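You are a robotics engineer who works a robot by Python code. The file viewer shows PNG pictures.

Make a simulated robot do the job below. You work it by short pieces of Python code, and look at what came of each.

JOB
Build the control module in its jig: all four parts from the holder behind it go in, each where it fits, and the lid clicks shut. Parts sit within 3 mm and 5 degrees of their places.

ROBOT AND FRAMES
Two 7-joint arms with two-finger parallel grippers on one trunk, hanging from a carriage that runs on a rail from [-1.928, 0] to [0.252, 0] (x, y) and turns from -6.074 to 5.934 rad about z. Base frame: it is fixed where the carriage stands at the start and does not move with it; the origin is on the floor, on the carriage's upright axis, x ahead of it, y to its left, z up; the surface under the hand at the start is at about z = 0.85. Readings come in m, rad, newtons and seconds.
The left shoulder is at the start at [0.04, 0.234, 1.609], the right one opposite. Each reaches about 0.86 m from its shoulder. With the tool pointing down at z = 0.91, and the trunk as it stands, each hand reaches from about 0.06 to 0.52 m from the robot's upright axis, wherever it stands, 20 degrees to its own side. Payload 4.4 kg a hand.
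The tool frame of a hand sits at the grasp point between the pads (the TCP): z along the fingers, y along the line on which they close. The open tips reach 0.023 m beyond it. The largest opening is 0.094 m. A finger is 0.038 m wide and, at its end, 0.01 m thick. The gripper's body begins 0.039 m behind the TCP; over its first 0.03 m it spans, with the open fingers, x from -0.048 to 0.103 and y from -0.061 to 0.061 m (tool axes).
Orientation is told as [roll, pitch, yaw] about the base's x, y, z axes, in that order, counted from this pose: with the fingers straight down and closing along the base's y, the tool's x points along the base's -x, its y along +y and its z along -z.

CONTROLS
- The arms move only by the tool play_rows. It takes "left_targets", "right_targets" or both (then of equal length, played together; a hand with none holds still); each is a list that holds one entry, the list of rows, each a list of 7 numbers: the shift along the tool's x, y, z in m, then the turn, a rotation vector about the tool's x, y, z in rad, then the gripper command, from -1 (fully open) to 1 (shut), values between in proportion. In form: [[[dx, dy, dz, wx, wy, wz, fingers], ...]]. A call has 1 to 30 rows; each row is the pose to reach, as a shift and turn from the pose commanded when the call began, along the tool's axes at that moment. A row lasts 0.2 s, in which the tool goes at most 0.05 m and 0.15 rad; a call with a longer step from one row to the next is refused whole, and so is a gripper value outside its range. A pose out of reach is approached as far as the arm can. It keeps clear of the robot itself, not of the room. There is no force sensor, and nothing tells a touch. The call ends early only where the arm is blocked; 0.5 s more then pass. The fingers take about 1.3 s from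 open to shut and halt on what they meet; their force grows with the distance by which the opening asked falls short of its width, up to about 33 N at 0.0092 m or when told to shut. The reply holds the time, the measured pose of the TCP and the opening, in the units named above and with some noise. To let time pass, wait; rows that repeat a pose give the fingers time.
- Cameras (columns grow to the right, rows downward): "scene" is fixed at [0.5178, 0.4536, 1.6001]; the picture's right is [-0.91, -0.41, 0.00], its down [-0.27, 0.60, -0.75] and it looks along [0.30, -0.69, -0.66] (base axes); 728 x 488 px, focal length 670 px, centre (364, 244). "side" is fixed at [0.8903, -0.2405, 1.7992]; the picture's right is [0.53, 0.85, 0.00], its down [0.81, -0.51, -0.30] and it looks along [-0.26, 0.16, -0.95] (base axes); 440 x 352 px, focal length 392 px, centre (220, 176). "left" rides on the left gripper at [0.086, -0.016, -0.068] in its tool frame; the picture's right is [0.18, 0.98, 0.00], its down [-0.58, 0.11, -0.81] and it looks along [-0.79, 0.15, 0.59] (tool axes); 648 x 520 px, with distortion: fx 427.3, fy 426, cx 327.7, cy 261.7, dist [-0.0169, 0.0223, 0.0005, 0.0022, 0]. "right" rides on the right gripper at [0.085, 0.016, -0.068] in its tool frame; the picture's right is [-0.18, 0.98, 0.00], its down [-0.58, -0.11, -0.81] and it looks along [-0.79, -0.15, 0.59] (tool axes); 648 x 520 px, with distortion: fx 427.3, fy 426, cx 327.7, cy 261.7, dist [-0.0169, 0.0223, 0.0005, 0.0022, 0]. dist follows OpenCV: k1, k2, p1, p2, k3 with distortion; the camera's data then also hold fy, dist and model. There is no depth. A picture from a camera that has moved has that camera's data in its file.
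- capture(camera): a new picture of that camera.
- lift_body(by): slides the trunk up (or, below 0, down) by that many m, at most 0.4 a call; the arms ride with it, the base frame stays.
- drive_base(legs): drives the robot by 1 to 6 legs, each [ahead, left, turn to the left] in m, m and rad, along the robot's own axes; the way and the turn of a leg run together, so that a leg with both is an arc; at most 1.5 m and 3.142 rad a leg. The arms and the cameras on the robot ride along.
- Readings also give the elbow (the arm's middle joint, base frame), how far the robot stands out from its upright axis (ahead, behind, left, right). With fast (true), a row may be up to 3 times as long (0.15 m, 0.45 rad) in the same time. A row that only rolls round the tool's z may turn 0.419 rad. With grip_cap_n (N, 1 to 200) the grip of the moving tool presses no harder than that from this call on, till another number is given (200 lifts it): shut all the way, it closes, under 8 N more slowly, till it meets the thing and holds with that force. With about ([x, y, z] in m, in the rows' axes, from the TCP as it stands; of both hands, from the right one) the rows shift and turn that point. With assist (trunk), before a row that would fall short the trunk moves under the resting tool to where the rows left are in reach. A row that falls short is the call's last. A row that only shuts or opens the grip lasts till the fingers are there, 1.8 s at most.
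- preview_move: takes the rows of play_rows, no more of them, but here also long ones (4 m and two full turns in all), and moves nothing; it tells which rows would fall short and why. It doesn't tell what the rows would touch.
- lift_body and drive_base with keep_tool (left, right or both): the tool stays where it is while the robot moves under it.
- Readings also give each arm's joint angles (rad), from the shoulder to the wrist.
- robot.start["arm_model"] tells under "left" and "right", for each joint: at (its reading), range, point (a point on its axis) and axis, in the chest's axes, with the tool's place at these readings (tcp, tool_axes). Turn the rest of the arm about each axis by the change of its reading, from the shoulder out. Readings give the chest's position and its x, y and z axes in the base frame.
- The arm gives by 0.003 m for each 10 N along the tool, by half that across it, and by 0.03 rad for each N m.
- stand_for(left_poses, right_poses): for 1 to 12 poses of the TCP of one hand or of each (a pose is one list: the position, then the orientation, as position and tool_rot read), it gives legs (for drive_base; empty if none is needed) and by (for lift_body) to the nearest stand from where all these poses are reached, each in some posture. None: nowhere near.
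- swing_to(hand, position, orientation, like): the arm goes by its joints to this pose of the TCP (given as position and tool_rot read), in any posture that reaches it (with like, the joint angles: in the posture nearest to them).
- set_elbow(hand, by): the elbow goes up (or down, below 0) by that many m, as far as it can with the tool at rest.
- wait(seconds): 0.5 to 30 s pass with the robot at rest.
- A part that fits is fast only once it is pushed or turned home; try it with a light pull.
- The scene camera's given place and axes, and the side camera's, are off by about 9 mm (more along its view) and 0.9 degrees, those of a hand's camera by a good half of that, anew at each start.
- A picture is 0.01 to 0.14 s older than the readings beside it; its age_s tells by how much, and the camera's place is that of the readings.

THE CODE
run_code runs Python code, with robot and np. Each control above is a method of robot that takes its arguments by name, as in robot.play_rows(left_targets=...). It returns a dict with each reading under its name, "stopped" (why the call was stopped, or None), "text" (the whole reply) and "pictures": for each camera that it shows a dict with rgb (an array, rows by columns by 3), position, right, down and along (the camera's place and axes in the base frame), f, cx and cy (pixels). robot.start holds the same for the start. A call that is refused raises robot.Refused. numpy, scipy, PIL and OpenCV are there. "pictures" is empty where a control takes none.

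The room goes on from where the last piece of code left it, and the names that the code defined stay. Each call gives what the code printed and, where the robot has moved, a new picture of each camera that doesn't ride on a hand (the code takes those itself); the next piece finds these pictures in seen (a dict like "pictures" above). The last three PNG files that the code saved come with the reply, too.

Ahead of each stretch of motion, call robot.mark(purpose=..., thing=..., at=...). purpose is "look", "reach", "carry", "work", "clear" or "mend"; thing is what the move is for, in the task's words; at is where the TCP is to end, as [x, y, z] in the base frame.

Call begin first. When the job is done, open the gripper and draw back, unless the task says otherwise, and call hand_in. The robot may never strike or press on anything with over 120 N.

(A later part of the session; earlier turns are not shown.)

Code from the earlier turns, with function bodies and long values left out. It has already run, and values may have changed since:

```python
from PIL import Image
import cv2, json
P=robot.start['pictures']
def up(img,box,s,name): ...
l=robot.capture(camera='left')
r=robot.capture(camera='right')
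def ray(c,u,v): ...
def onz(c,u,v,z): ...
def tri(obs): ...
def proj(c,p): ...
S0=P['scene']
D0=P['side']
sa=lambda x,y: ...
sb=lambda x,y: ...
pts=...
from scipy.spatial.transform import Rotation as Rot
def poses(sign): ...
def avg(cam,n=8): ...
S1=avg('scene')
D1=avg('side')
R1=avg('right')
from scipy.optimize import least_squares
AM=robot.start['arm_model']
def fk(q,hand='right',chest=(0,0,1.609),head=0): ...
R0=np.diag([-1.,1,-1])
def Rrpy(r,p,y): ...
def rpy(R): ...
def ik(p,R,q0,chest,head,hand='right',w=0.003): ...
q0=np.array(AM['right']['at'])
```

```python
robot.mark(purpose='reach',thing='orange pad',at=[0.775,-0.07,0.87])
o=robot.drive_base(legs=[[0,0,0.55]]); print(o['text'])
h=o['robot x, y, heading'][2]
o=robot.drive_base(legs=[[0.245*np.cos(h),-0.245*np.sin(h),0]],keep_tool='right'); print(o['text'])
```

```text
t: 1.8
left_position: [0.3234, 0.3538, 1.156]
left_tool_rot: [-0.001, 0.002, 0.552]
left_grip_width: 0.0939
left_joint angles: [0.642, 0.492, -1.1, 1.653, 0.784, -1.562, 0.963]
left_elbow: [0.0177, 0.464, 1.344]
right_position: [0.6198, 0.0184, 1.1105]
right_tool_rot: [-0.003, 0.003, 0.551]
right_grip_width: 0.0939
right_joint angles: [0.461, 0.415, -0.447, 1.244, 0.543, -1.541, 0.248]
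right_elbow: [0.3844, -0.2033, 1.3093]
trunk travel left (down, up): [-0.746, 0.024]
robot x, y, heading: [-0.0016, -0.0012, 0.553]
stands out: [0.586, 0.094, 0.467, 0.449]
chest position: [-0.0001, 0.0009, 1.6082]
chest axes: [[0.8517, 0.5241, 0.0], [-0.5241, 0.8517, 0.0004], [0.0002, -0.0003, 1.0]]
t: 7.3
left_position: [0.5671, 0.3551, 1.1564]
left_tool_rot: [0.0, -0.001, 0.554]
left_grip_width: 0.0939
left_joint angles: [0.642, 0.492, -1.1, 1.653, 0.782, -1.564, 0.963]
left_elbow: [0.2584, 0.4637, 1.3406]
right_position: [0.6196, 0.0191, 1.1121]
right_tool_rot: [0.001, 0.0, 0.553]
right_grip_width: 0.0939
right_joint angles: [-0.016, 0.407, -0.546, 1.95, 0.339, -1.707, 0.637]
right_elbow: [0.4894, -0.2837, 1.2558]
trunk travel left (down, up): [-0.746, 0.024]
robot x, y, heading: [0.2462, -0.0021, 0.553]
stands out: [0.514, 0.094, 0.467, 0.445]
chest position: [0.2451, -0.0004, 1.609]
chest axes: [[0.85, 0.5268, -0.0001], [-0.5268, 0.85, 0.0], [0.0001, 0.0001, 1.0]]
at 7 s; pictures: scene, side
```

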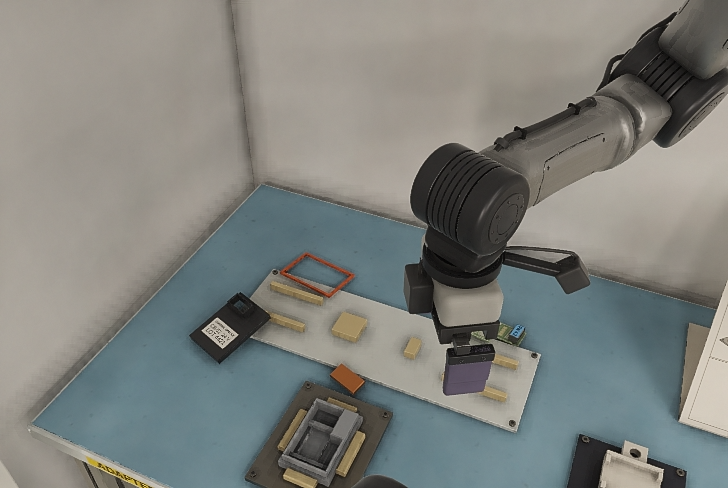

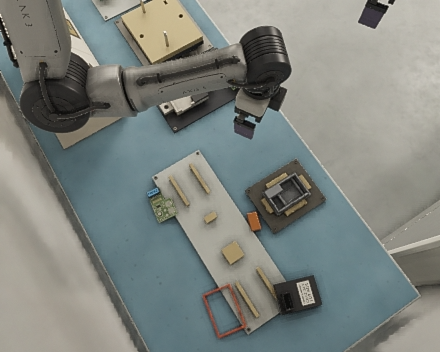

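```python
V={}
def snap(name,n=4,cam='right',o=None):
    c=avg(cam,n); c['read']=o; V[name]=c; return c
def show(c,name,s=2,box=None,gamma=1.0):
    im=np.ascontiguousarray(c['rgb'][::-1,::-1]) if 'dist' in c else c['rgb']
    if gamma!=1: im=(255*(im/255.)**gamma).astype(np.uint8)
    if box is None: box=(0,0,im.shape[1],im.shape[0])
    up(im,box,s,name)
V['start']=R1; R1['read']=robot.start
snap('v0',o=o)
o=robot.lift_body(by=-0.14); print(o['text'])
snap('v1',o=o)
show(V['v0'],'a.png'); show(V['v1'],'b.png')
```

```text
t: 9.6
left_position: [0.5664, 0.3546, 1.0169]
left_tool_rot: [0.0, -0.001, 0.554]
left_grip_width: 0.0939
left_joint angles: [0.642, 0.492, -1.1, 1.655, 0.784, -1.564, 0.965]
left_elbow: [0.2576, 0.4646, 1.2016]
right_position: [0.6205, 0.0184, 0.972]
right_tool_rot: [0.0, 0.0, 0.553]
right_grip_width: 0.0939
right_joint angles: [-0.016, 0.407, -0.546, 1.95, 0.339, -1.707, 0.639]
right_elbow: [0.4919, -0.2819, 1.1192]
trunk travel left (down, up): [-0.606, 0.164]
robot x, y, heading: [0.2463, -0.0022, 0.553]
stands out: [0.514, 0.094, 0.467, 0.445]
chest position: [0.2439, 0.0, 1.4685]
chest axes: [[0.85, 0.5268, 0.0001], [-0.5268, 0.85, 0.0], [-0.0001, 0.0, 1.0]]
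at 10 s; pictures: scene, side, a.png, b.png
```

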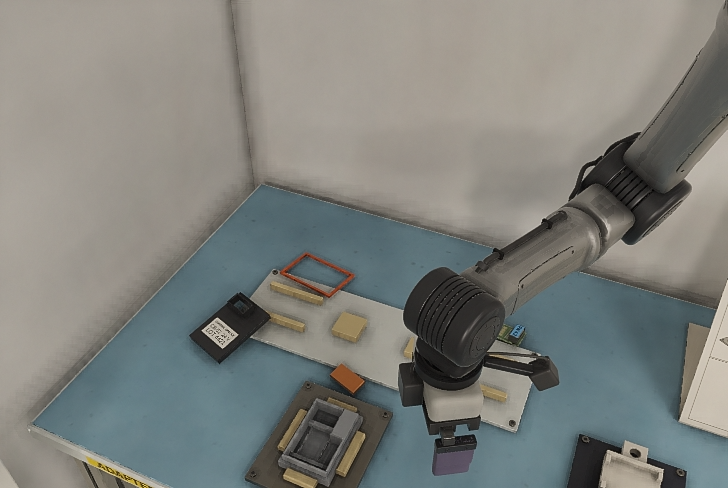

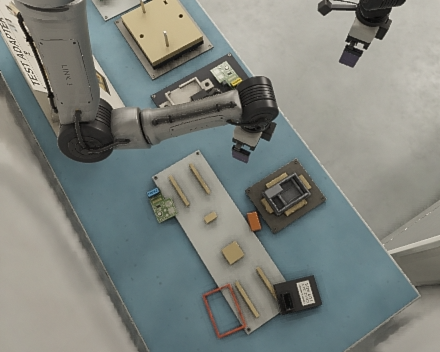

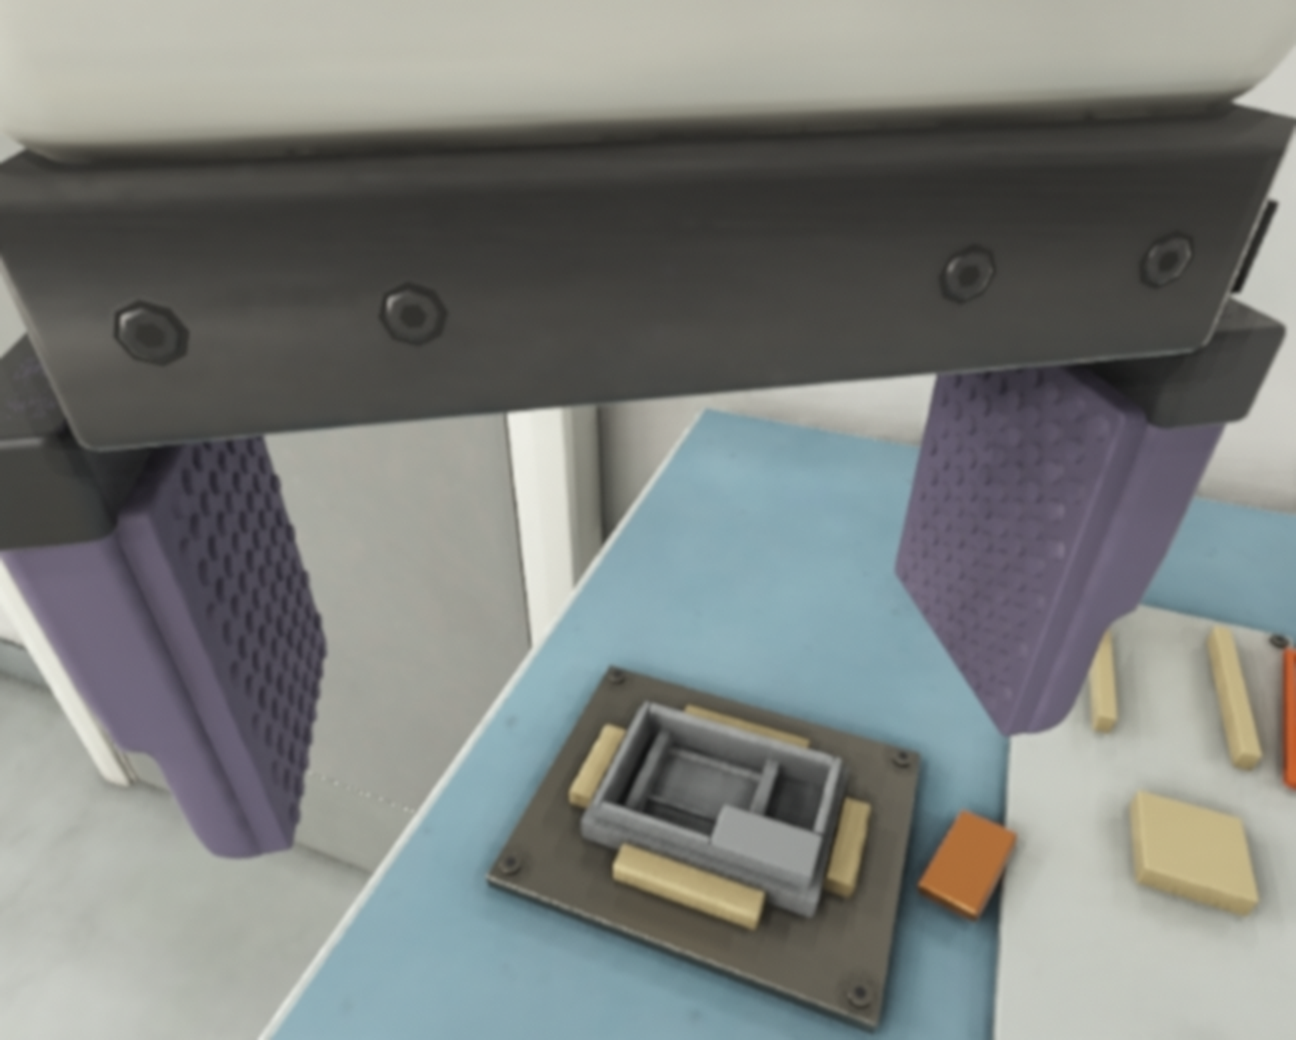

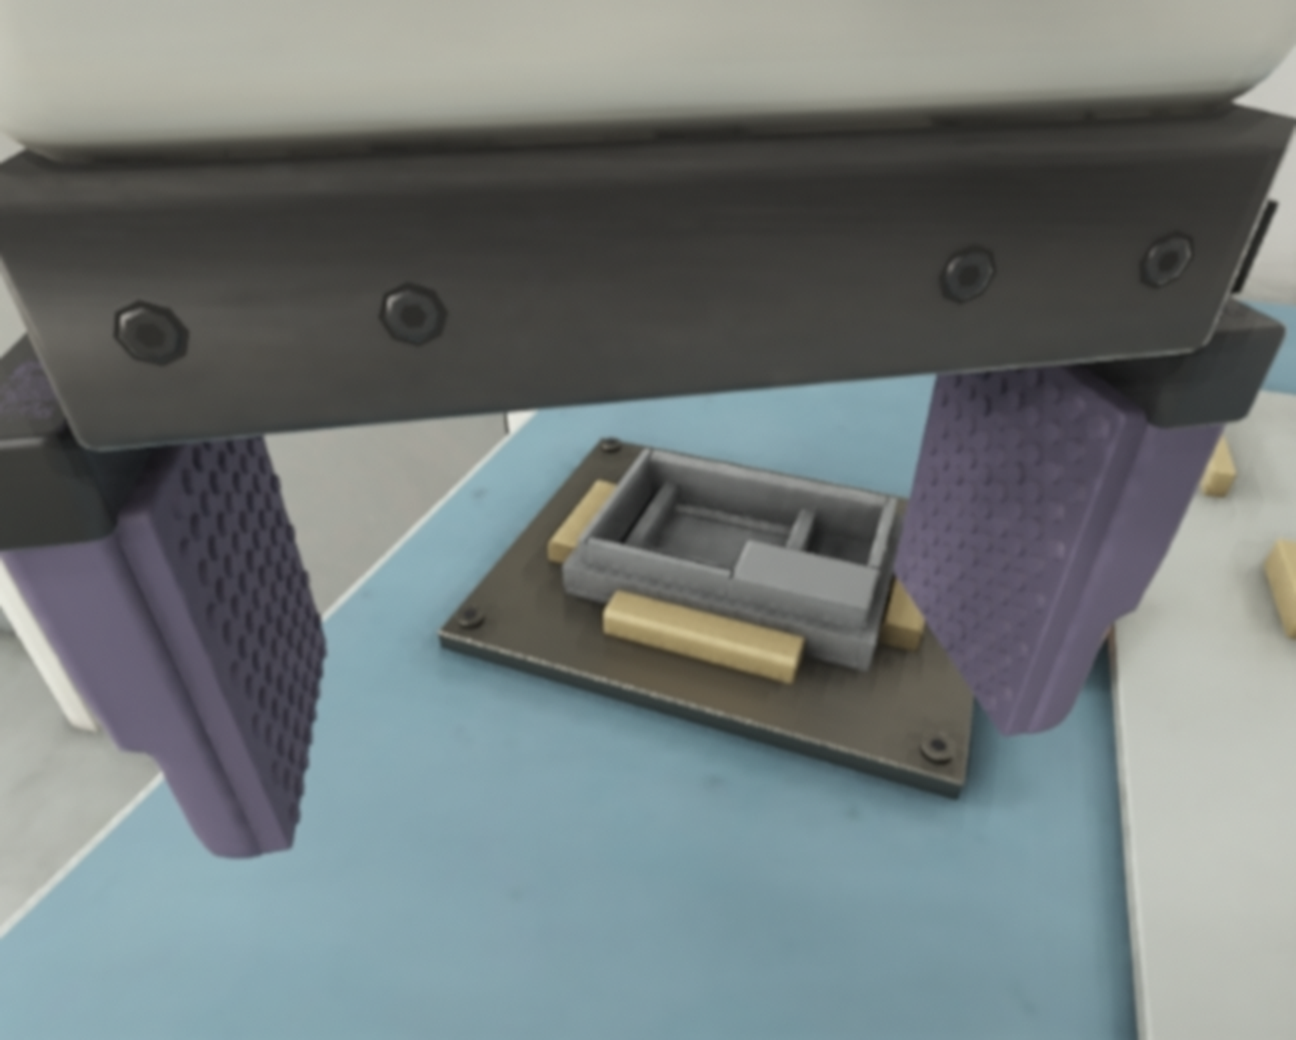

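```python
from scipy.spatial.transform import Slerp
CMD={'p':np.array([0.6200,0.0186,0.9717]),'R':Rrpy(0,0,0.553),'g':-1.0}
LOG=[]
def gcmd(w): return float(np.clip(1-2*w/0.094,-1,1))
def plan(wps,v=0.035,w=0.12,ease=True):
    # wps: list of (p,R,g); one flowing path through them
    ps=[CMD['p']]+[np.array(a[0],float) for a in wps]; Rs=[CMD['R']]+[a[1] for a in wps]; gs=[CMD['g']]+[a[2] for a in wps]
    vs=v if isinstance(v,(list,tuple)) else [v]*len(wps)
    L=[max(np.linalg.norm(ps[i+1]-ps[i])/vs[i],Rot.from_matrix(Rs[i].T@Rs[i+1]).magnitude()/w,1e-3) for i in range(len(wps))]
    s=np.r_[0,np.cumsum(L)]; T=s[-1]
    if ease and T>1.5:
        n=int(np.ceil(T+1)); wt=np.ones(n); wt[0]=wt[-1]=0.5
    else:
        n=int(np.ceil(T-1e-6)); wt=np.ones(n)
    ts=np.minimum(np.cumsum(wt)/wt.sum()*T,T)
    sl=Slerp(s,Rot.from_matrix(np.array(Rs))); rows=[]
    for t in ts:
        p=np.array([np.interp(t,s,[q[k] for q in ps]) for k in range(3)]); R=sl(t).as_matrix()
        g=gs[min(np.searchsorted(s,t-1e-9),len(gs)-1)]
        rows.append([float(x) for x in np.r_[CMD['R'].T@(p-CMD['p']),Rot.from_matrix(CMD['R'].T@R).as_rotvec(),g]])
    return rows,ps[-1],Rs[-1],gs[-1]
def report(o):
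    dp=np.array(o['right_position'])-CMD['p']; dr=Rot.from_matrix(Rrpy(*o['right_tool_rot'])@CMD['R'].T).as_rotvec()
    print('t',o['t'],'stop',o['stopped'],'pos',o['right_position'],'rot',o['right_tool_rot'],'w',o['right_grip_width'],'| d mm',(dp*1000).round(1),'dr',dr.round(4),'\n  q',o['right_joint angles'],'elbow',o['right_elbow'],'chest',o['chest position'])
    LOG.append((CMD['p'].copy(),CMD['R'].copy(),o))
def move(wps,v=0.035,w=0.12,hold=0,ease=True,**kw):
    rows,p,R,g=plan(wps,v,w,ease); rows+= [rows[-1]]*hold
    if np.linalg.norm(p-CMD['p'])>0.03:
        pv=robot.preview_move(right_targets=[rows])
        if 'every row is in reach' not in pv['text']: print(pv['text']); raise RuntimeError('reach')
    o=robot.play_rows(right_targets=[rows],**kw)
    CMD.update(p=p,R=R,g=g); report(o)
    if o['stopped']: print(o['text'])
    return o
def snap(name,n=4,cam='right',o=None):
    c=avg(cam,n); c['read']=o; c['cmd']=(CMD['p'].copy(),CMD['R'].copy()); V[name]=c; return c
o=move([([0.70,-0.02,0.975],Rrpy(0,0,0.15),-1)])
snap('v2',o=o); show(V['v2'],'a.png')
for k in ['start','v0','v1','v2']:
    c=V[k];o_=c['read'];R=Rrpy(*o_['right_tool_rot'])
    print(k,R.T@(c['position']-np.array(o_['right_position'])),R.T@c['right'],R.T@c['down'],R.T@c['along'])
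```

```text
t 11.0 stop None pos [0.7018, -0.02, 0.9747] rot [0.005, 0.006, 0.153] w 0.0939 | d mm [ 1.8  0.  -0.3] dr [0.004  0.0067 0.003 ] 
  q [0.009, 0.405, -0.318, 1.841, 0.398, -1.705, 0.799] elbow [0.5022, -0.2786, 1.1244] chest [0.2438, 0.0, 1.4685]
start [ 0.0858  0.0176 -0.07  ] [-0.1857  0.9826  0.0019] [-0.5805 -0.1082 -0.807 ] [-0.7927 -0.151   0.5906]
v0 [ 0.0858  0.017  -0.0669] [-0.1826  0.9832  0.0008] [-0.5816 -0.1073 -0.8064] [-0.7927 -0.1478  0.5915]
v1 [ 0.0849  0.0175 -0.0683] [-0.1838  0.983   0.0012] [-0.5801 -0.1074 -0.8074] [-0.7935 -0.1491  0.59  ]
v2 [ 0.0868  0.0172 -0.0688] [-0.1853  0.9827 -0.0007] [-0.5809 -0.1101 -0.8065] [-0.7926 -0.1491  0.5912]
at 11 s; pictures: scene, side, a.png
```

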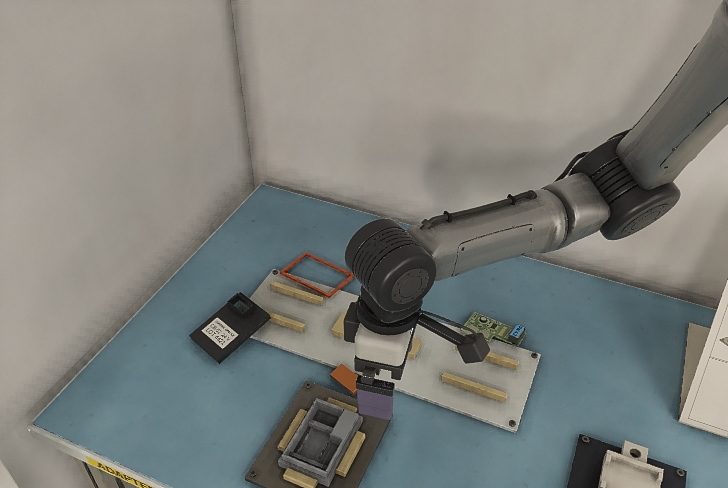

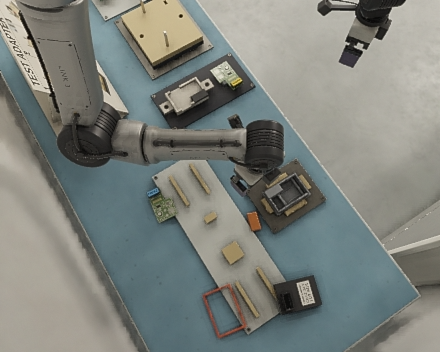

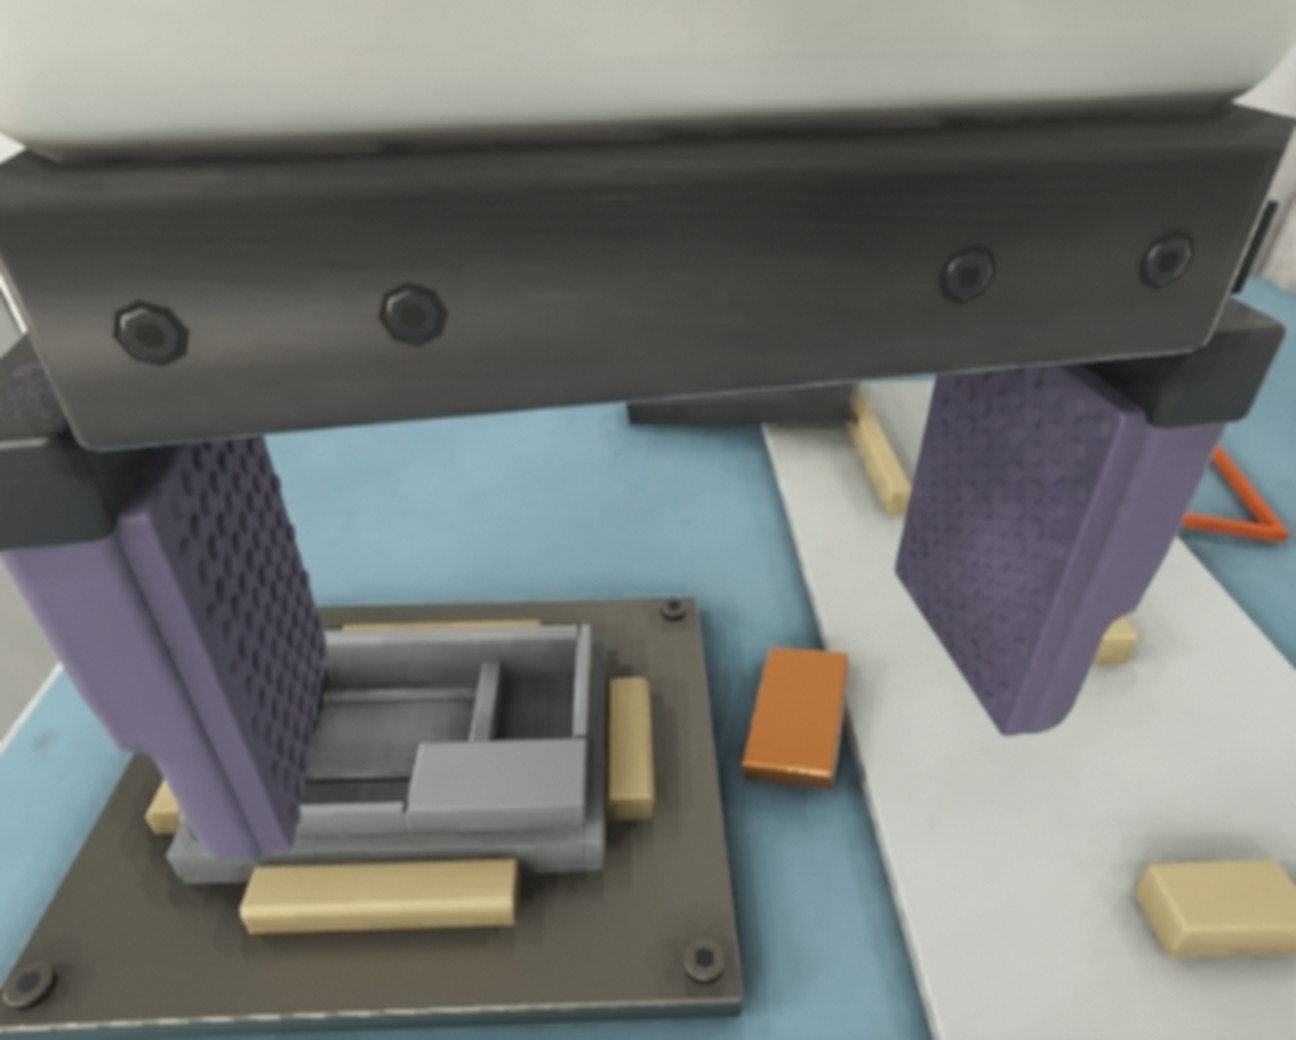

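```python
from PIL import ImageDraw
def disp(c): return np.ascontiguousarray(c['rgb'][::-1,::-1]) if 'dist' in c else c['rgb']
def d2p(c,u,v): return (647-u,519-v) if 'dist' in c else (u,v)   # displayed (upright) pixel <-> raw pixel
def pj(c,p):
    uv=proj(c,p)
    return np.array([647,519])-uv if 'dist' in c else uv
def zoom(c,box,s,name=None,gamma=1.0,pts=None,segs=None,grid=10,sharp=0):
    im=disp(c).astype(np.float32)
    if sharp: im=np.clip(im+sharp*(im-cv2.GaussianBlur(im,(0,0),1.3)),0,255)
    im=(255*(im/255.)**gamma).astype(np.uint8)
    x0,y0,x1,y1=box
    I=Image.fromarray(im).crop(box).resize(((x1-x0)*s,(y1-y0)*s),Image.BICUBIC); d=ImageDraw.Draw(I)
    T=lambda u,v:((u-x0+.5)*s-.5,(v-y0+.5)*s-.5)
    if grid:
        for x in range(-(-x0//grid)*grid,x1,grid):
            X=T(x,0)[0]; d.line([X,0,X,6],fill=(255,255,0)); d.text((X+2,6),str(x),fill=(255,255,0))
        for y in range(-(-y0//grid)*grid,y1,grid):
            Y=T(0,y)[1]; d.line([0,Y,6,Y],fill=(255,255,0)); d.text((8,Y-5),str(y),fill=(255,255,0))
    if segs is not None:
        for sg in segs:
            a,b=sg[0],sg[1]; col=sg[2] if len(sg)>2 else (0,255,0)
            uv=pj(c,np.linspace(a,b,6)); d.line([T(*q) for q in uv],fill=col,width=1)
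    if pts is not None:
        for q in pj(c,pts):
            X,Y=T(*q); d.line([X-5,Y,X+5,Y],fill=(255,0,255)); d.line([X,Y-5,X,Y+5],fill=(255,0,255))
    if name: I.save(name)
    return I
zoom(V['v0'],(235,325,525,520),5,'a.png',sharp=1,grid=20)
zoom(V['v1'],(210,210,500,405),5,'b.png',sharp=1,grid=20)
zoom(V['v2'],(70,285,435,520),4,'c.png',sharp=1,grid=20)
MP=np.array([0.0853,0.0164,-0.0684]); 
mr=np.array([-0.1842,0.9829,0]);ma=np.array([-0.7929,-0.1486,0.5910]);ma/=np.linalg.norm(ma);mr-=ma*(ma@mr);mr/=np.linalg.norm(mr)
MR=np.stack([mr,np.cross(ma,mr),ma],1); print(MR.T)
ct=dict(V['v2']); ct.update(position=MP,right=MR[:,0],down=MR[:,1],along=MR[:,2])
print(pj(ct,[[.019,-.047,.023],[-.019,-.047,.023],[.019,.047,.023],[-.019,.047,.023]])*2+.5)
```

```text
[[-0.1842  0.9829  0.    ]
 [-0.5809 -0.1089 -0.8067]
 [-0.7929 -0.1486  0.591 ]]
[[1005.9078  721.943 ]
 [ 890.3257  551.3709]
 [ 284.9066  836.321 ]
 [ 320.2803  621.1917]]
at 11 s; pictures: a.png, b.png, c.png
```

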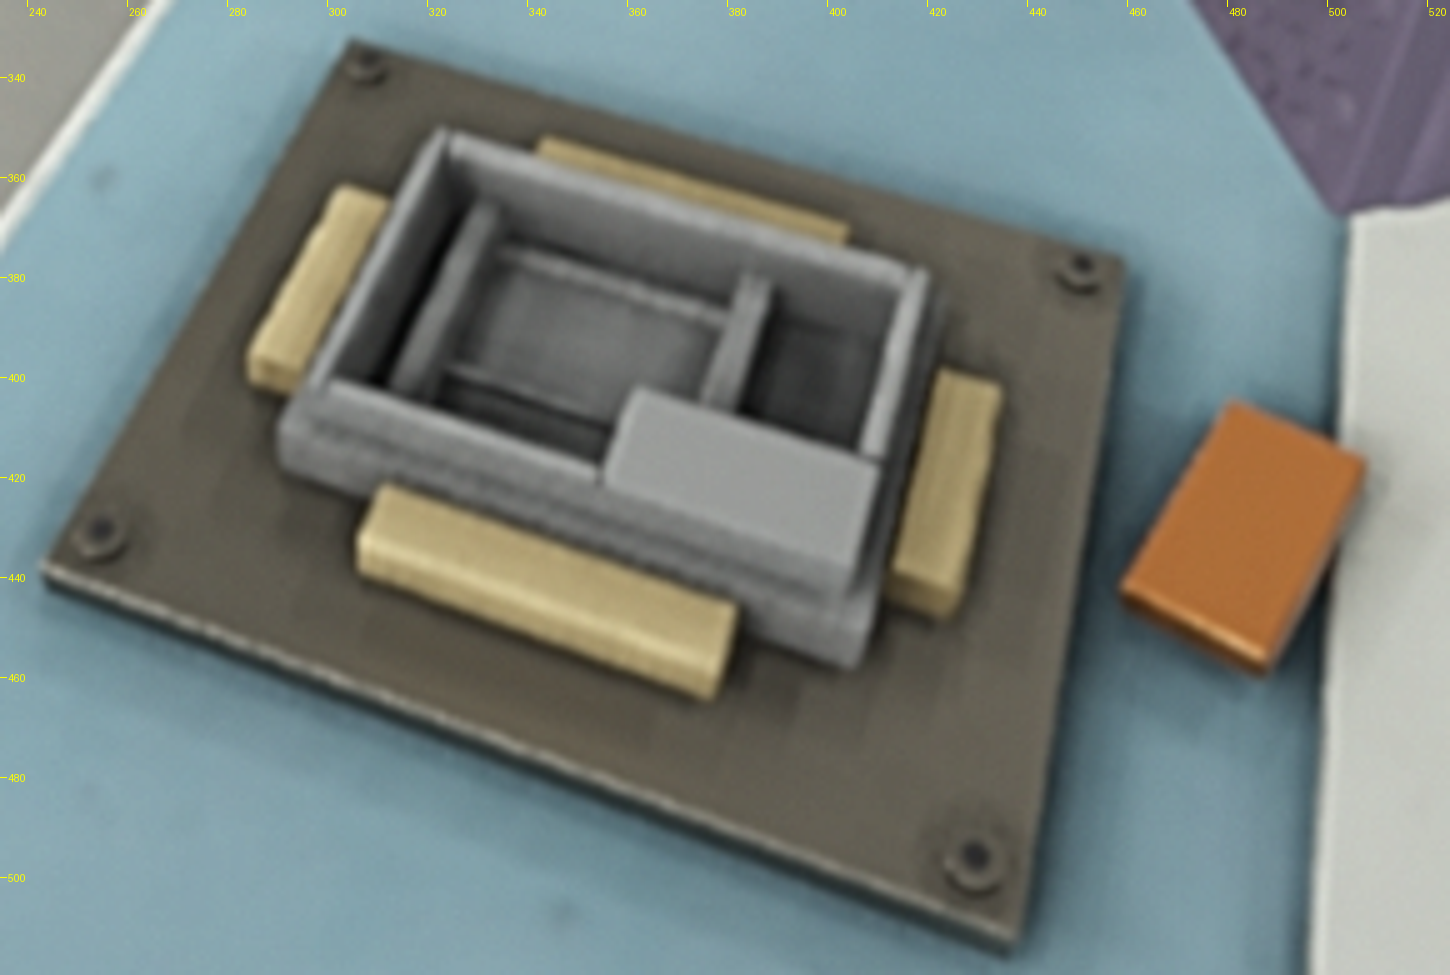

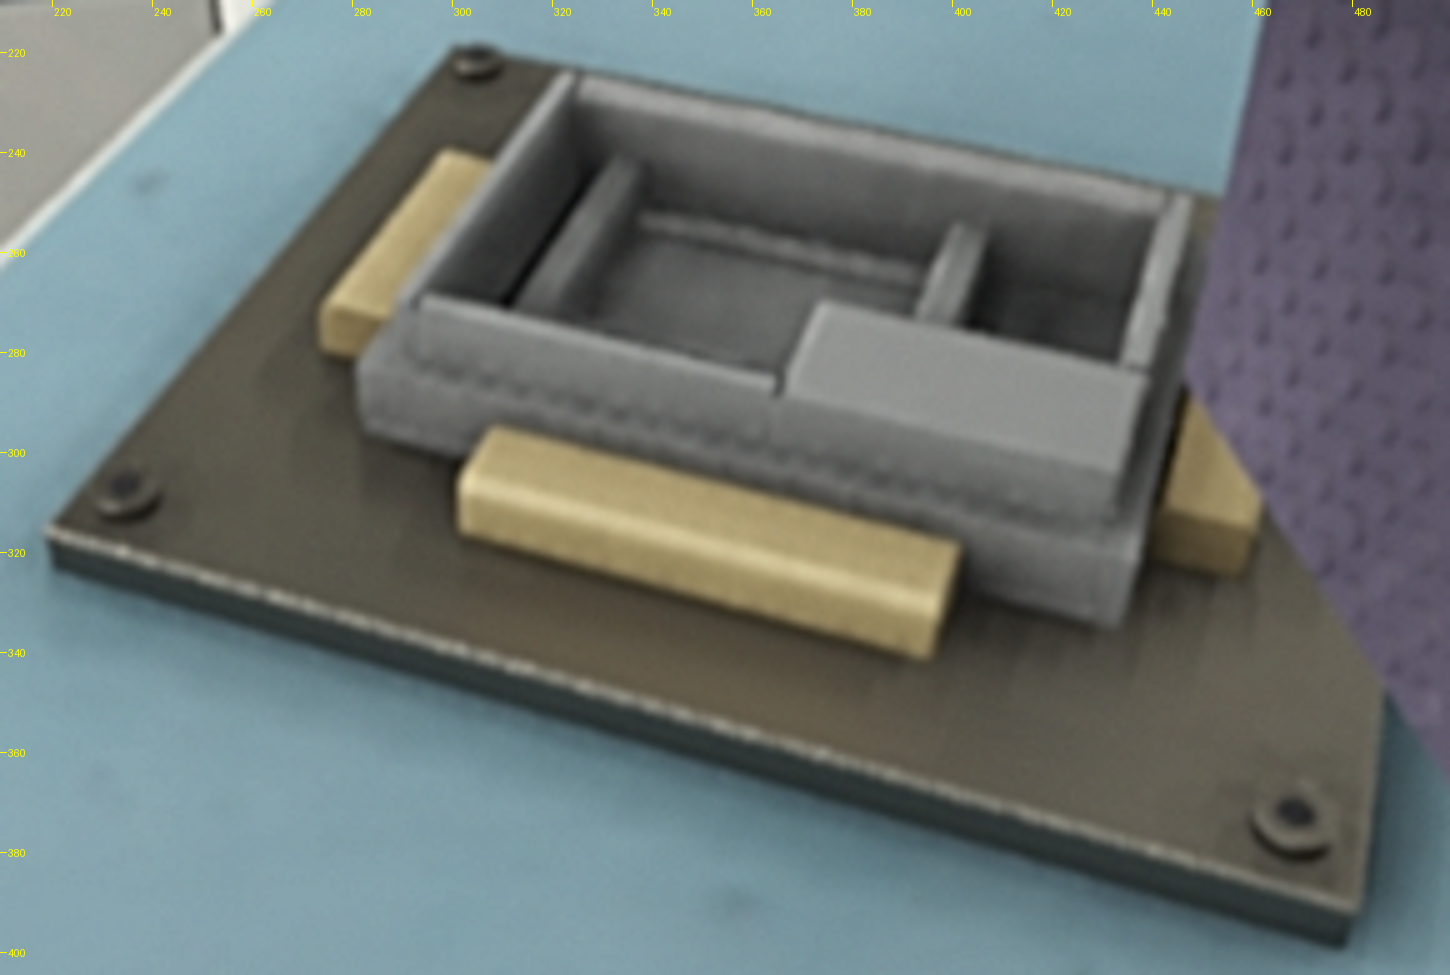

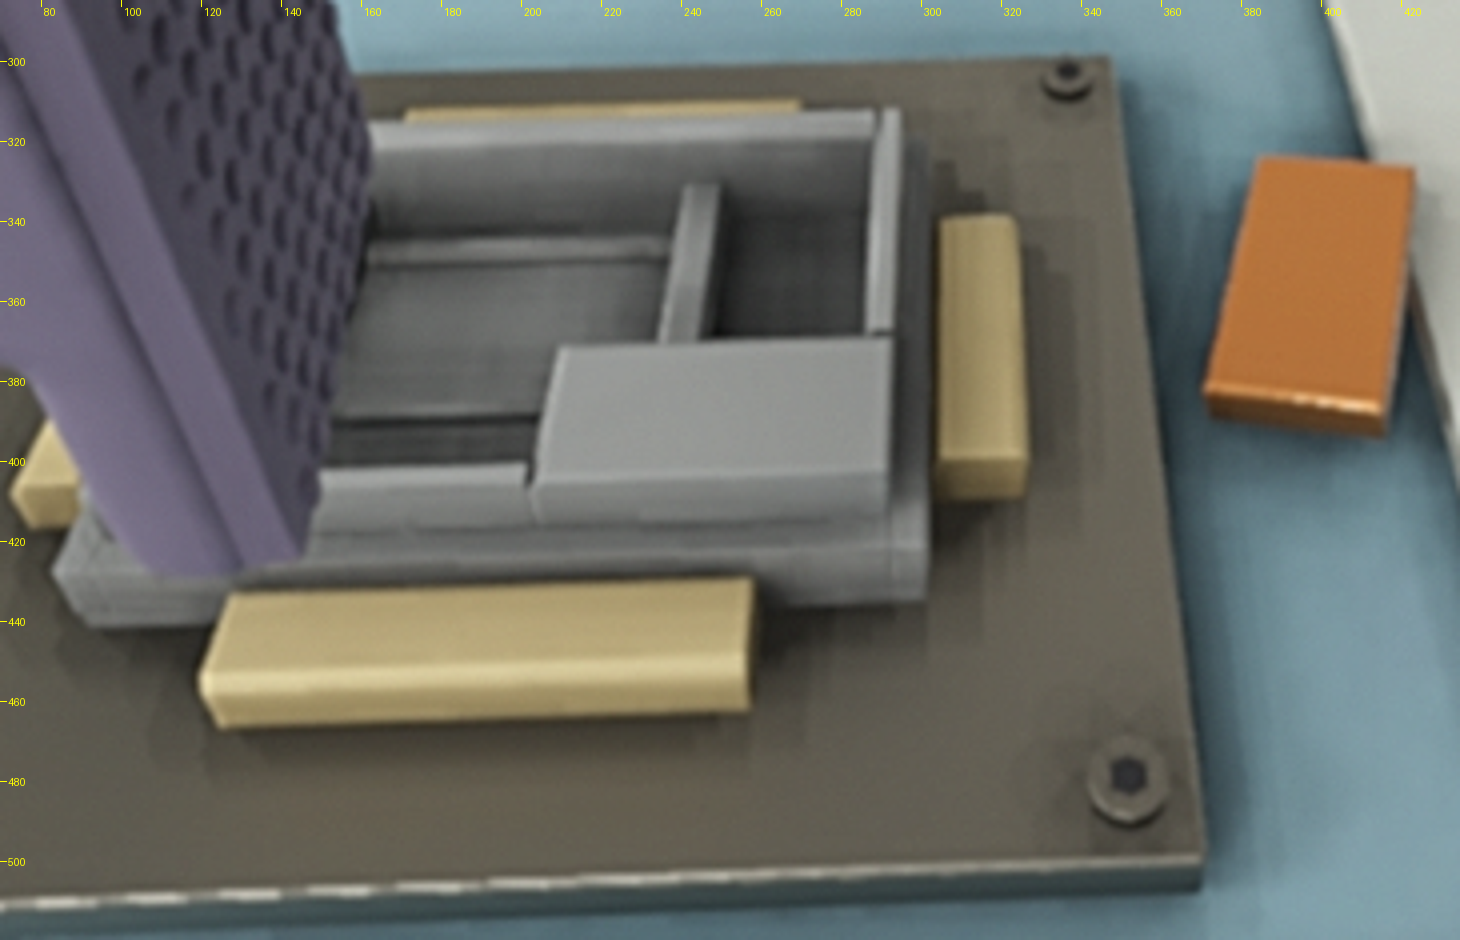

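```python
OBS={}   # view -> {name:(u,v)} in upright pixels
def add(view,box,s,**pts):
    for k,(x,y) in pts.items(): OBS.setdefault(view,{})[k]=(box[0]+(x+.5)/s-.5,box[1]+(y+.5)/s-.5)
add('v0',(235,325),5,J1=(368,63),J2=(1082,268),J3=(101,531),J4=(976,858),PC1=(350,38),PC2=(1127,259),PC3=(41,566),PC4=(1019,938),K1=(637,388),K2=(880,462),K3=(604,484),K4=(853,566),H1=(441,127),H2=(928,270),P1=(1231,399),P2=(1367,460),P3=(1121,585),P4=(1268,657))
add('v1',(210,210),5,J1=(479,55),J3=(126,486),J4=(1294,812),PC3=(46,529),PC4=(1358,906),K1=(819,301),K2=(1147,373),K3=(783,392),K4=(1122,470),H1=(561,71),H2=(1191,198))
add('v2',(70,285),4,J2=(1068,71),J4=(1129,775),PC2=(1110,57),PC4=(1205,858),K1=(560,346),K2=(892,337),K3=(531,484),K4=(890,472),H2=(900,109),P1=(1258,156),P2=(1414,168),P3=(1205,386),P4=(1388,405))
add('v2',(0,0),2,J3=(27,984))
add('scene',(240,355),8,J2=(546,238),J4=(1163,467),J1=(104,940),K1=(724,634),K2=(838,436),K4=(946,470),K3=(832,672),H2=(614,345),H1=(338,800),P2=(813,67),P4=(1000,208),P3=(907,305),P1=(722,158),PC2=(530,205),PC4=(1224,458),PC1=(38,980))
add('scene',(170,230),3.5,S1=(368,148),S2=(1274,438),S3=(1197,677))
add('scene',(180,240),7,G1=(884,85),G2=(1224,246),G3=(1045,396),G4=(701,228))
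add('scene',(445,295),12,B1=(358,200),B2=(186,412),B3=(527,560))
add('side',(130,130),5,S1=(593,997),S2=(128,239),S3=(338,117),J2=(725,496),J4=(593,303),J1=(965,344),J3=(829,162),G1=(446,1038),G2=(365,828),G3=(498,771),G4=(579,985),B1=(146,465),B2=(238,422))
add('start',(0,0),2,S1=(394,476),G1=(493,487),G2=(472,581),G3=(354,573),G4=(396,479),B1=(482,890),B2=(353,884),B3=(322,1000))
add('v0',(0,0),2,S1=(1278,641))
V['scene']=S1;V['side']=D1
FING=[((1,-1),(1005,735)),((-1,-1),(896,573)),((1,1),(292,847)),((-1,1),(326,645))]
def camR(c): return np.stack([c['right'],c['down'],c['along']],1)
def mk(c,p,R):
    d=dict(c); d.update(position=p,right=R[:,0],down=R[:,1],along=R[:,2]); return d
def toolpose0(c):
    o=c['read']; Rr=Rrpy(*o['right_tool_rot']); U,_,Vt=np.linalg.svd(camR(c)@MR.T); Rc=U@Vt
    R=Rot.from_matrix([Rr,Rc]).mean().as_matrix()
    return (np.array(o['right_position'])+c['position']-R@MP)/2,R
rv=lambda x:Rot.from_rotvec(x).as_matrix()
CAL={}
def BA(verbose=True,useF=True):
    views=list(OBS); names=sorted({n for v in views for n in OBS[v] if sum(n in OBS[u] for u in views)>1})
    X0=[tri([(V[v],*d2p(V[v],*OBS[v][n])) for v in views if n in OBS[v]])[0] for n in names]
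    T0={v:(toolpose0(V[v]) if 'dist' in V[v] else (V[v]['position'],Rot.from_matrix(camR(V[v])).as_matrix())) for v in views}
    nv=len(views)
    def cams(x):
        mp=MP+x[:3];mR=MR@rv(x[3:6]);C={};TP={}
        for i,v in enumerate(views):
            e=x[9+6*i:15+6*i];p=T0[v][0]+e[:3];R=rv(e[3:])@T0[v][1]
            TP[v]=(p,R)
            C[v]=mk(V[v],p+R@mp,R@mR) if 'dist' in V[v] else mk(V[v],p,R)
        return mp,mR,C,TP
    def f(x,det=False):
        mp,mR,C,TP=cams(x);X=dict(zip(names,x[9+6*nv:].reshape(-1,3)));r=[x[:3]/0.004,x[3:6]/0.007,x[6:9]/np.array([0.001,0.0004,0.001])];D={}
        for i,v in enumerate(views):
            e=x[9+6*i:15+6*i]
            r+=[e[:3]/0.0005,e[3:]/0.0018] if 'dist' in V[v] else [e[:3]/0.009,e[3:]/0.012]
            ns=[n for n in OBS[v] if n in X]
            d=pj(C[v],[X[n] for n in ns])-np.array([OBS[v][n] for n in ns]); D[v]=dict(zip(ns,d.round(1).tolist()))
            r.append((d/np.array([0.35 if n[0]=='J' else 0.7 for n in ns])[:,None]).ravel())
        if useF:
            ct=mk(V['v0'],mp,mR)
            d=pj(ct,[[a*(.019+x[6]),b*(.047+x[7]),.023+x[8]] for (a,b),_ in FING])-(np.array([u for _,u in FING])-.5)/2; D['F']=d.round(1).tolist()
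            r.append(d.ravel()/1.0)
        return D if det else np.concatenate(r)
    x0=np.r_[np.zeros(9+6*nv),np.ravel(X0)]
    s=least_squares(f,x0,x_scale=0.001,loss='soft_l1',f_scale=2.0)
    mp,mR,C,TP=cams(s.x);X=dict(zip(names,s.x[9+6*nv:].reshape(-1,3)))
    sd=np.sqrt(np.diag(np.linalg.inv(s.jac.T@s.jac)))
    CAL.update(mp=mp,mR=mR,C=C,TP=TP,X=X,fing=s.x[6:9])
    print('cost',s.cost,len(s.fun),'mount',s.x[:9],'sd',sd[:9])
    if verbose:
        for i,v in enumerate(views): print(v,s.x[9+6*i:15+6*i])
        for k,v in f(s.x,True).items(): print(k,v)
    for i,n in enumerate(names): print(n,X[n],(sd[9+6*nv+3*i:12+6*nv+3*i]*1000).round(1))
BA()
```

```text
cost 21.301585988823348 235 mount [-0.0002 -0.0001 -0.0021 -0.0068  0.005  -0.0003 -0.0011  0.0002  0.0003] sd [0.0008 0.0005 0.0012 0.0031 0.0033 0.0021 0.0002 0.0004 0.001 ]
v0 [ 0.0003 -0.0003  0.0001 -0.0006 -0.0012 -0.0001]
v1 [-0.0004 -0.0001  0.0001 -0.0005  0.001   0.0008]
v2 [ 0.0002  0.0002 -0.0003  0.0004 -0.0003 -0.0016]
scene [ 0.0022  0.0007  0.0063 -0.0048 -0.0015  0.003 ]
side [ 0.0001  0.0019  0.008   0.0045  0.0005 -0.0065]
start [-0.      0.0002  0.0001  0.0008 -0.0003  0.001 ]
v0 {'J1': [0.2, -0.4], 'J2': [0.1, -0.3], 'J3': [0.1, 0.2], 'J4': [0.0, -0.3], 'PC1': [-0.2, 0.2], 'PC2': [-0.3, 0.3], 'PC3': [0.0, -0.0], 'PC4': [-0.2, -0.1], 'K1': [-0.2, -0.2], 'K2': [0.1, 0.5], 'K3': [-0.2, 0.1], 'K4': [0.5, 0.5], 'H1': [-0.5, 0.4], 'H2': [0.1, 0.5], 'P1': [-0.2, 0.2], 'P2': [-0.0, 0.2], 'P3': [0.2, -0.0], 'P4': [0.3, 0.2], 'S1': [-0.2, 0.2]}
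v1 {'J1': [-0.1, 0.2], 'J3': [-0.3, -0.1], 'J4': [0.4, -0.1], 'PC3': [-0.0, 0.0], 'PC4': [0.0, -0.2], 'K1': [0.4, 0.2], 'K2': [-0.4, 0.2], 'K3': [-0.4, 0.2], 'K4': [-0.2, 0.3], 'H1': [0.5, -0.3], 'H2': [0.2, -0.1]}
v2 {'J2': [0.0, 0.1], 'J4': [-0.1, 0.3], 'PC2': [0.2, -0.2], 'PC4': [0.2, 0.2], 'K1': [-0.2, 0.1], 'K2': [-0.1, -0.3], 'K3': [0.3, -0.5], 'K4': [-0.3, -0.5], 'H2': [-0.3, -0.1], 'P1': [0.1, -0.2], 'P2': [0.0, -0.1], 'P3': [-0.2, 0.1], 'P4': [-0.4, 0.1], 'J3': [0.1, -0.1]}
scene {'J2': [0.1, 0.1], 'J4': [0.0, 0.2], 'J1': [-0.0, 0.1], 'K1': [-0.1, -0.2], 'K2': [-0.2, -0.8], 'K4': [0.2, -0.1], 'K3': [0.6, 0.3], 'H2': [-0.3, -0.1], 'H1': [-0.1, 0.1], 'P2': [-0.1, 0.0], 'P4': [-0.1, -0.6], 'P3': [-0.1, -0.2], 'P1': [-0.1, 0.1], 'PC2': [-0.1, -0.0], 'PC4': [-0.2, 0.2], 'PC1': [-0.2, -0.3], 'S1': [0.2, -0.3], 'S2': [0.2, -0.1], 'S3': [0.1, -0.0], 'G1': [0.1, 0.2], 'G2': [-0.1, 0.2], 'G3': [0.2, 0.7], 'G4': [-0.0, -0.5], 'B1': [-0.1, -0.1], 'B2': [-0.1, -0.1], 'B3': [-0.3, -0.3]}
side {'S1': [0.0, 0.2], 'S2': [0.3, 0.2], 'S3': [0.1, 0.1], 'J2': [0.1, 0.0], 'J4': [0.6, 0.1], 'J1': [-0.4, -0.1], 'J3': [0.0, -0.3], 'G1': [-0.6, 0.4], 'G2': [-0.8, 0.2], 'G3': [-0.1, -0.1], 'G4': [0.3, 0.0], 'B1': [-0.2, 0.0], 'B2': [0.2, -0.3]}
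start {'S1': [-0.1, -0.1], 'G1': [-0.4, -0.1], 'G2': [-0.2, -0.1], 'G3': [0.2, -0.5], 'G4': [-0.1, 0.4], 'B1': [-0.1, 0.1], 'B2': [0.1, 0.0], 'B3': [-0.0, 0.2]}
F [[-0.3, -0.0], [0.2, -0.1], [0.3, 0.3], [-0.2, -0.5]]
B1 [ 0.6547 -0.2643  0.8515] [1.5 1.1 2.2]
B2 [ 0.6621 -0.214   0.859 ] [1.4 1.1 2.1]
B3 [ 0.6171 -0.2073  0.8601] [1.3 1.  2.2]
G1 [ 0.9558 -0.281   0.8505] [2.3 1.8 2.5]
G2 [ 0.8579 -0.2644  0.8491] [2.  1.5 2.3]
G3 [ 0.8701 -0.1965  0.8562] [1.9 1.4 2.3]
G4 [ 0.9694 -0.2158  0.8555] [2.2 1.7 2.5]
H1 [0.7941 0.0858 0.8764] [1.6 0.9 1.8]
H2 [ 0.7943 -0.0064  0.876 ] [1.7 0.7 1.9]
J1 [0.8219 0.1117 0.8576] [1.6 0.9 1.8]
J2 [ 0.8212 -0.0327  0.8578] [1.5 0.8 1.8]
J3 [0.707  0.112  0.8581] [1.3 0.8 1.8]
J4 [ 0.7066 -0.0321  0.859 ] [1.2 0.6 1.8]
K1 [0.7536 0.0348 0.8758] [1.4 0.7 1.8]
K2 [ 0.7535 -0.0062  0.8761] [1.5 0.6 1.9]
K3 [0.7341 0.0345 0.8759] [1.4 0.7 1.8]
K4 [ 0.7337 -0.0063  0.8767] [1.4 0.6 1.9]
P1 [ 0.8019 -0.0609  0.8569] [1.9 0.9 2.2]
P2 [ 0.7948 -0.083   0.8606] [1.9 1.  2.3]
P3 [ 0.7602 -0.0473  0.8554] [1.7 0.8 2.3]
P4 [ 0.753  -0.07    0.8597] [1.7 0.9 2.4]
PC1 [0.8295 0.1195 0.8537] [1.9 1.1 2.2]
PC2 [ 0.829  -0.0404  0.854 ] [1.9 0.9 2.2]
PC3 [0.7    0.1199 0.854 ] [1.9 1.4 2.7]
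PC4 [ 0.6991 -0.0398  0.8559] [1.3 0.6 2. ]
S1 [ 0.9772 -0.2139  0.854 ] [2.2 1.6 2.2]
S2 [ 0.5507 -0.2133  0.8552] [1.5 2.1 3.2]
S3 [ 0.5504 -0.0885  0.8548] [1.4 1.7 3.1]
at 11 s; pictures: none, as the robot has not moved
```

```python
C=CAL['C']
zoom(C['v0'],(285,340,430,450),10,'a.png',sharp=1.5,gamma=0.7)
zoom(C['v1'],(280,215,455,320),8,'b.png',sharp=1.5,gamma=0.7)
zoom(C['scene'],(275,392,368,488),13,'c.png',sharp=0,gamma=0.7)
```

```text
at 11 s; pictures: a.png, b.png, c.png
```

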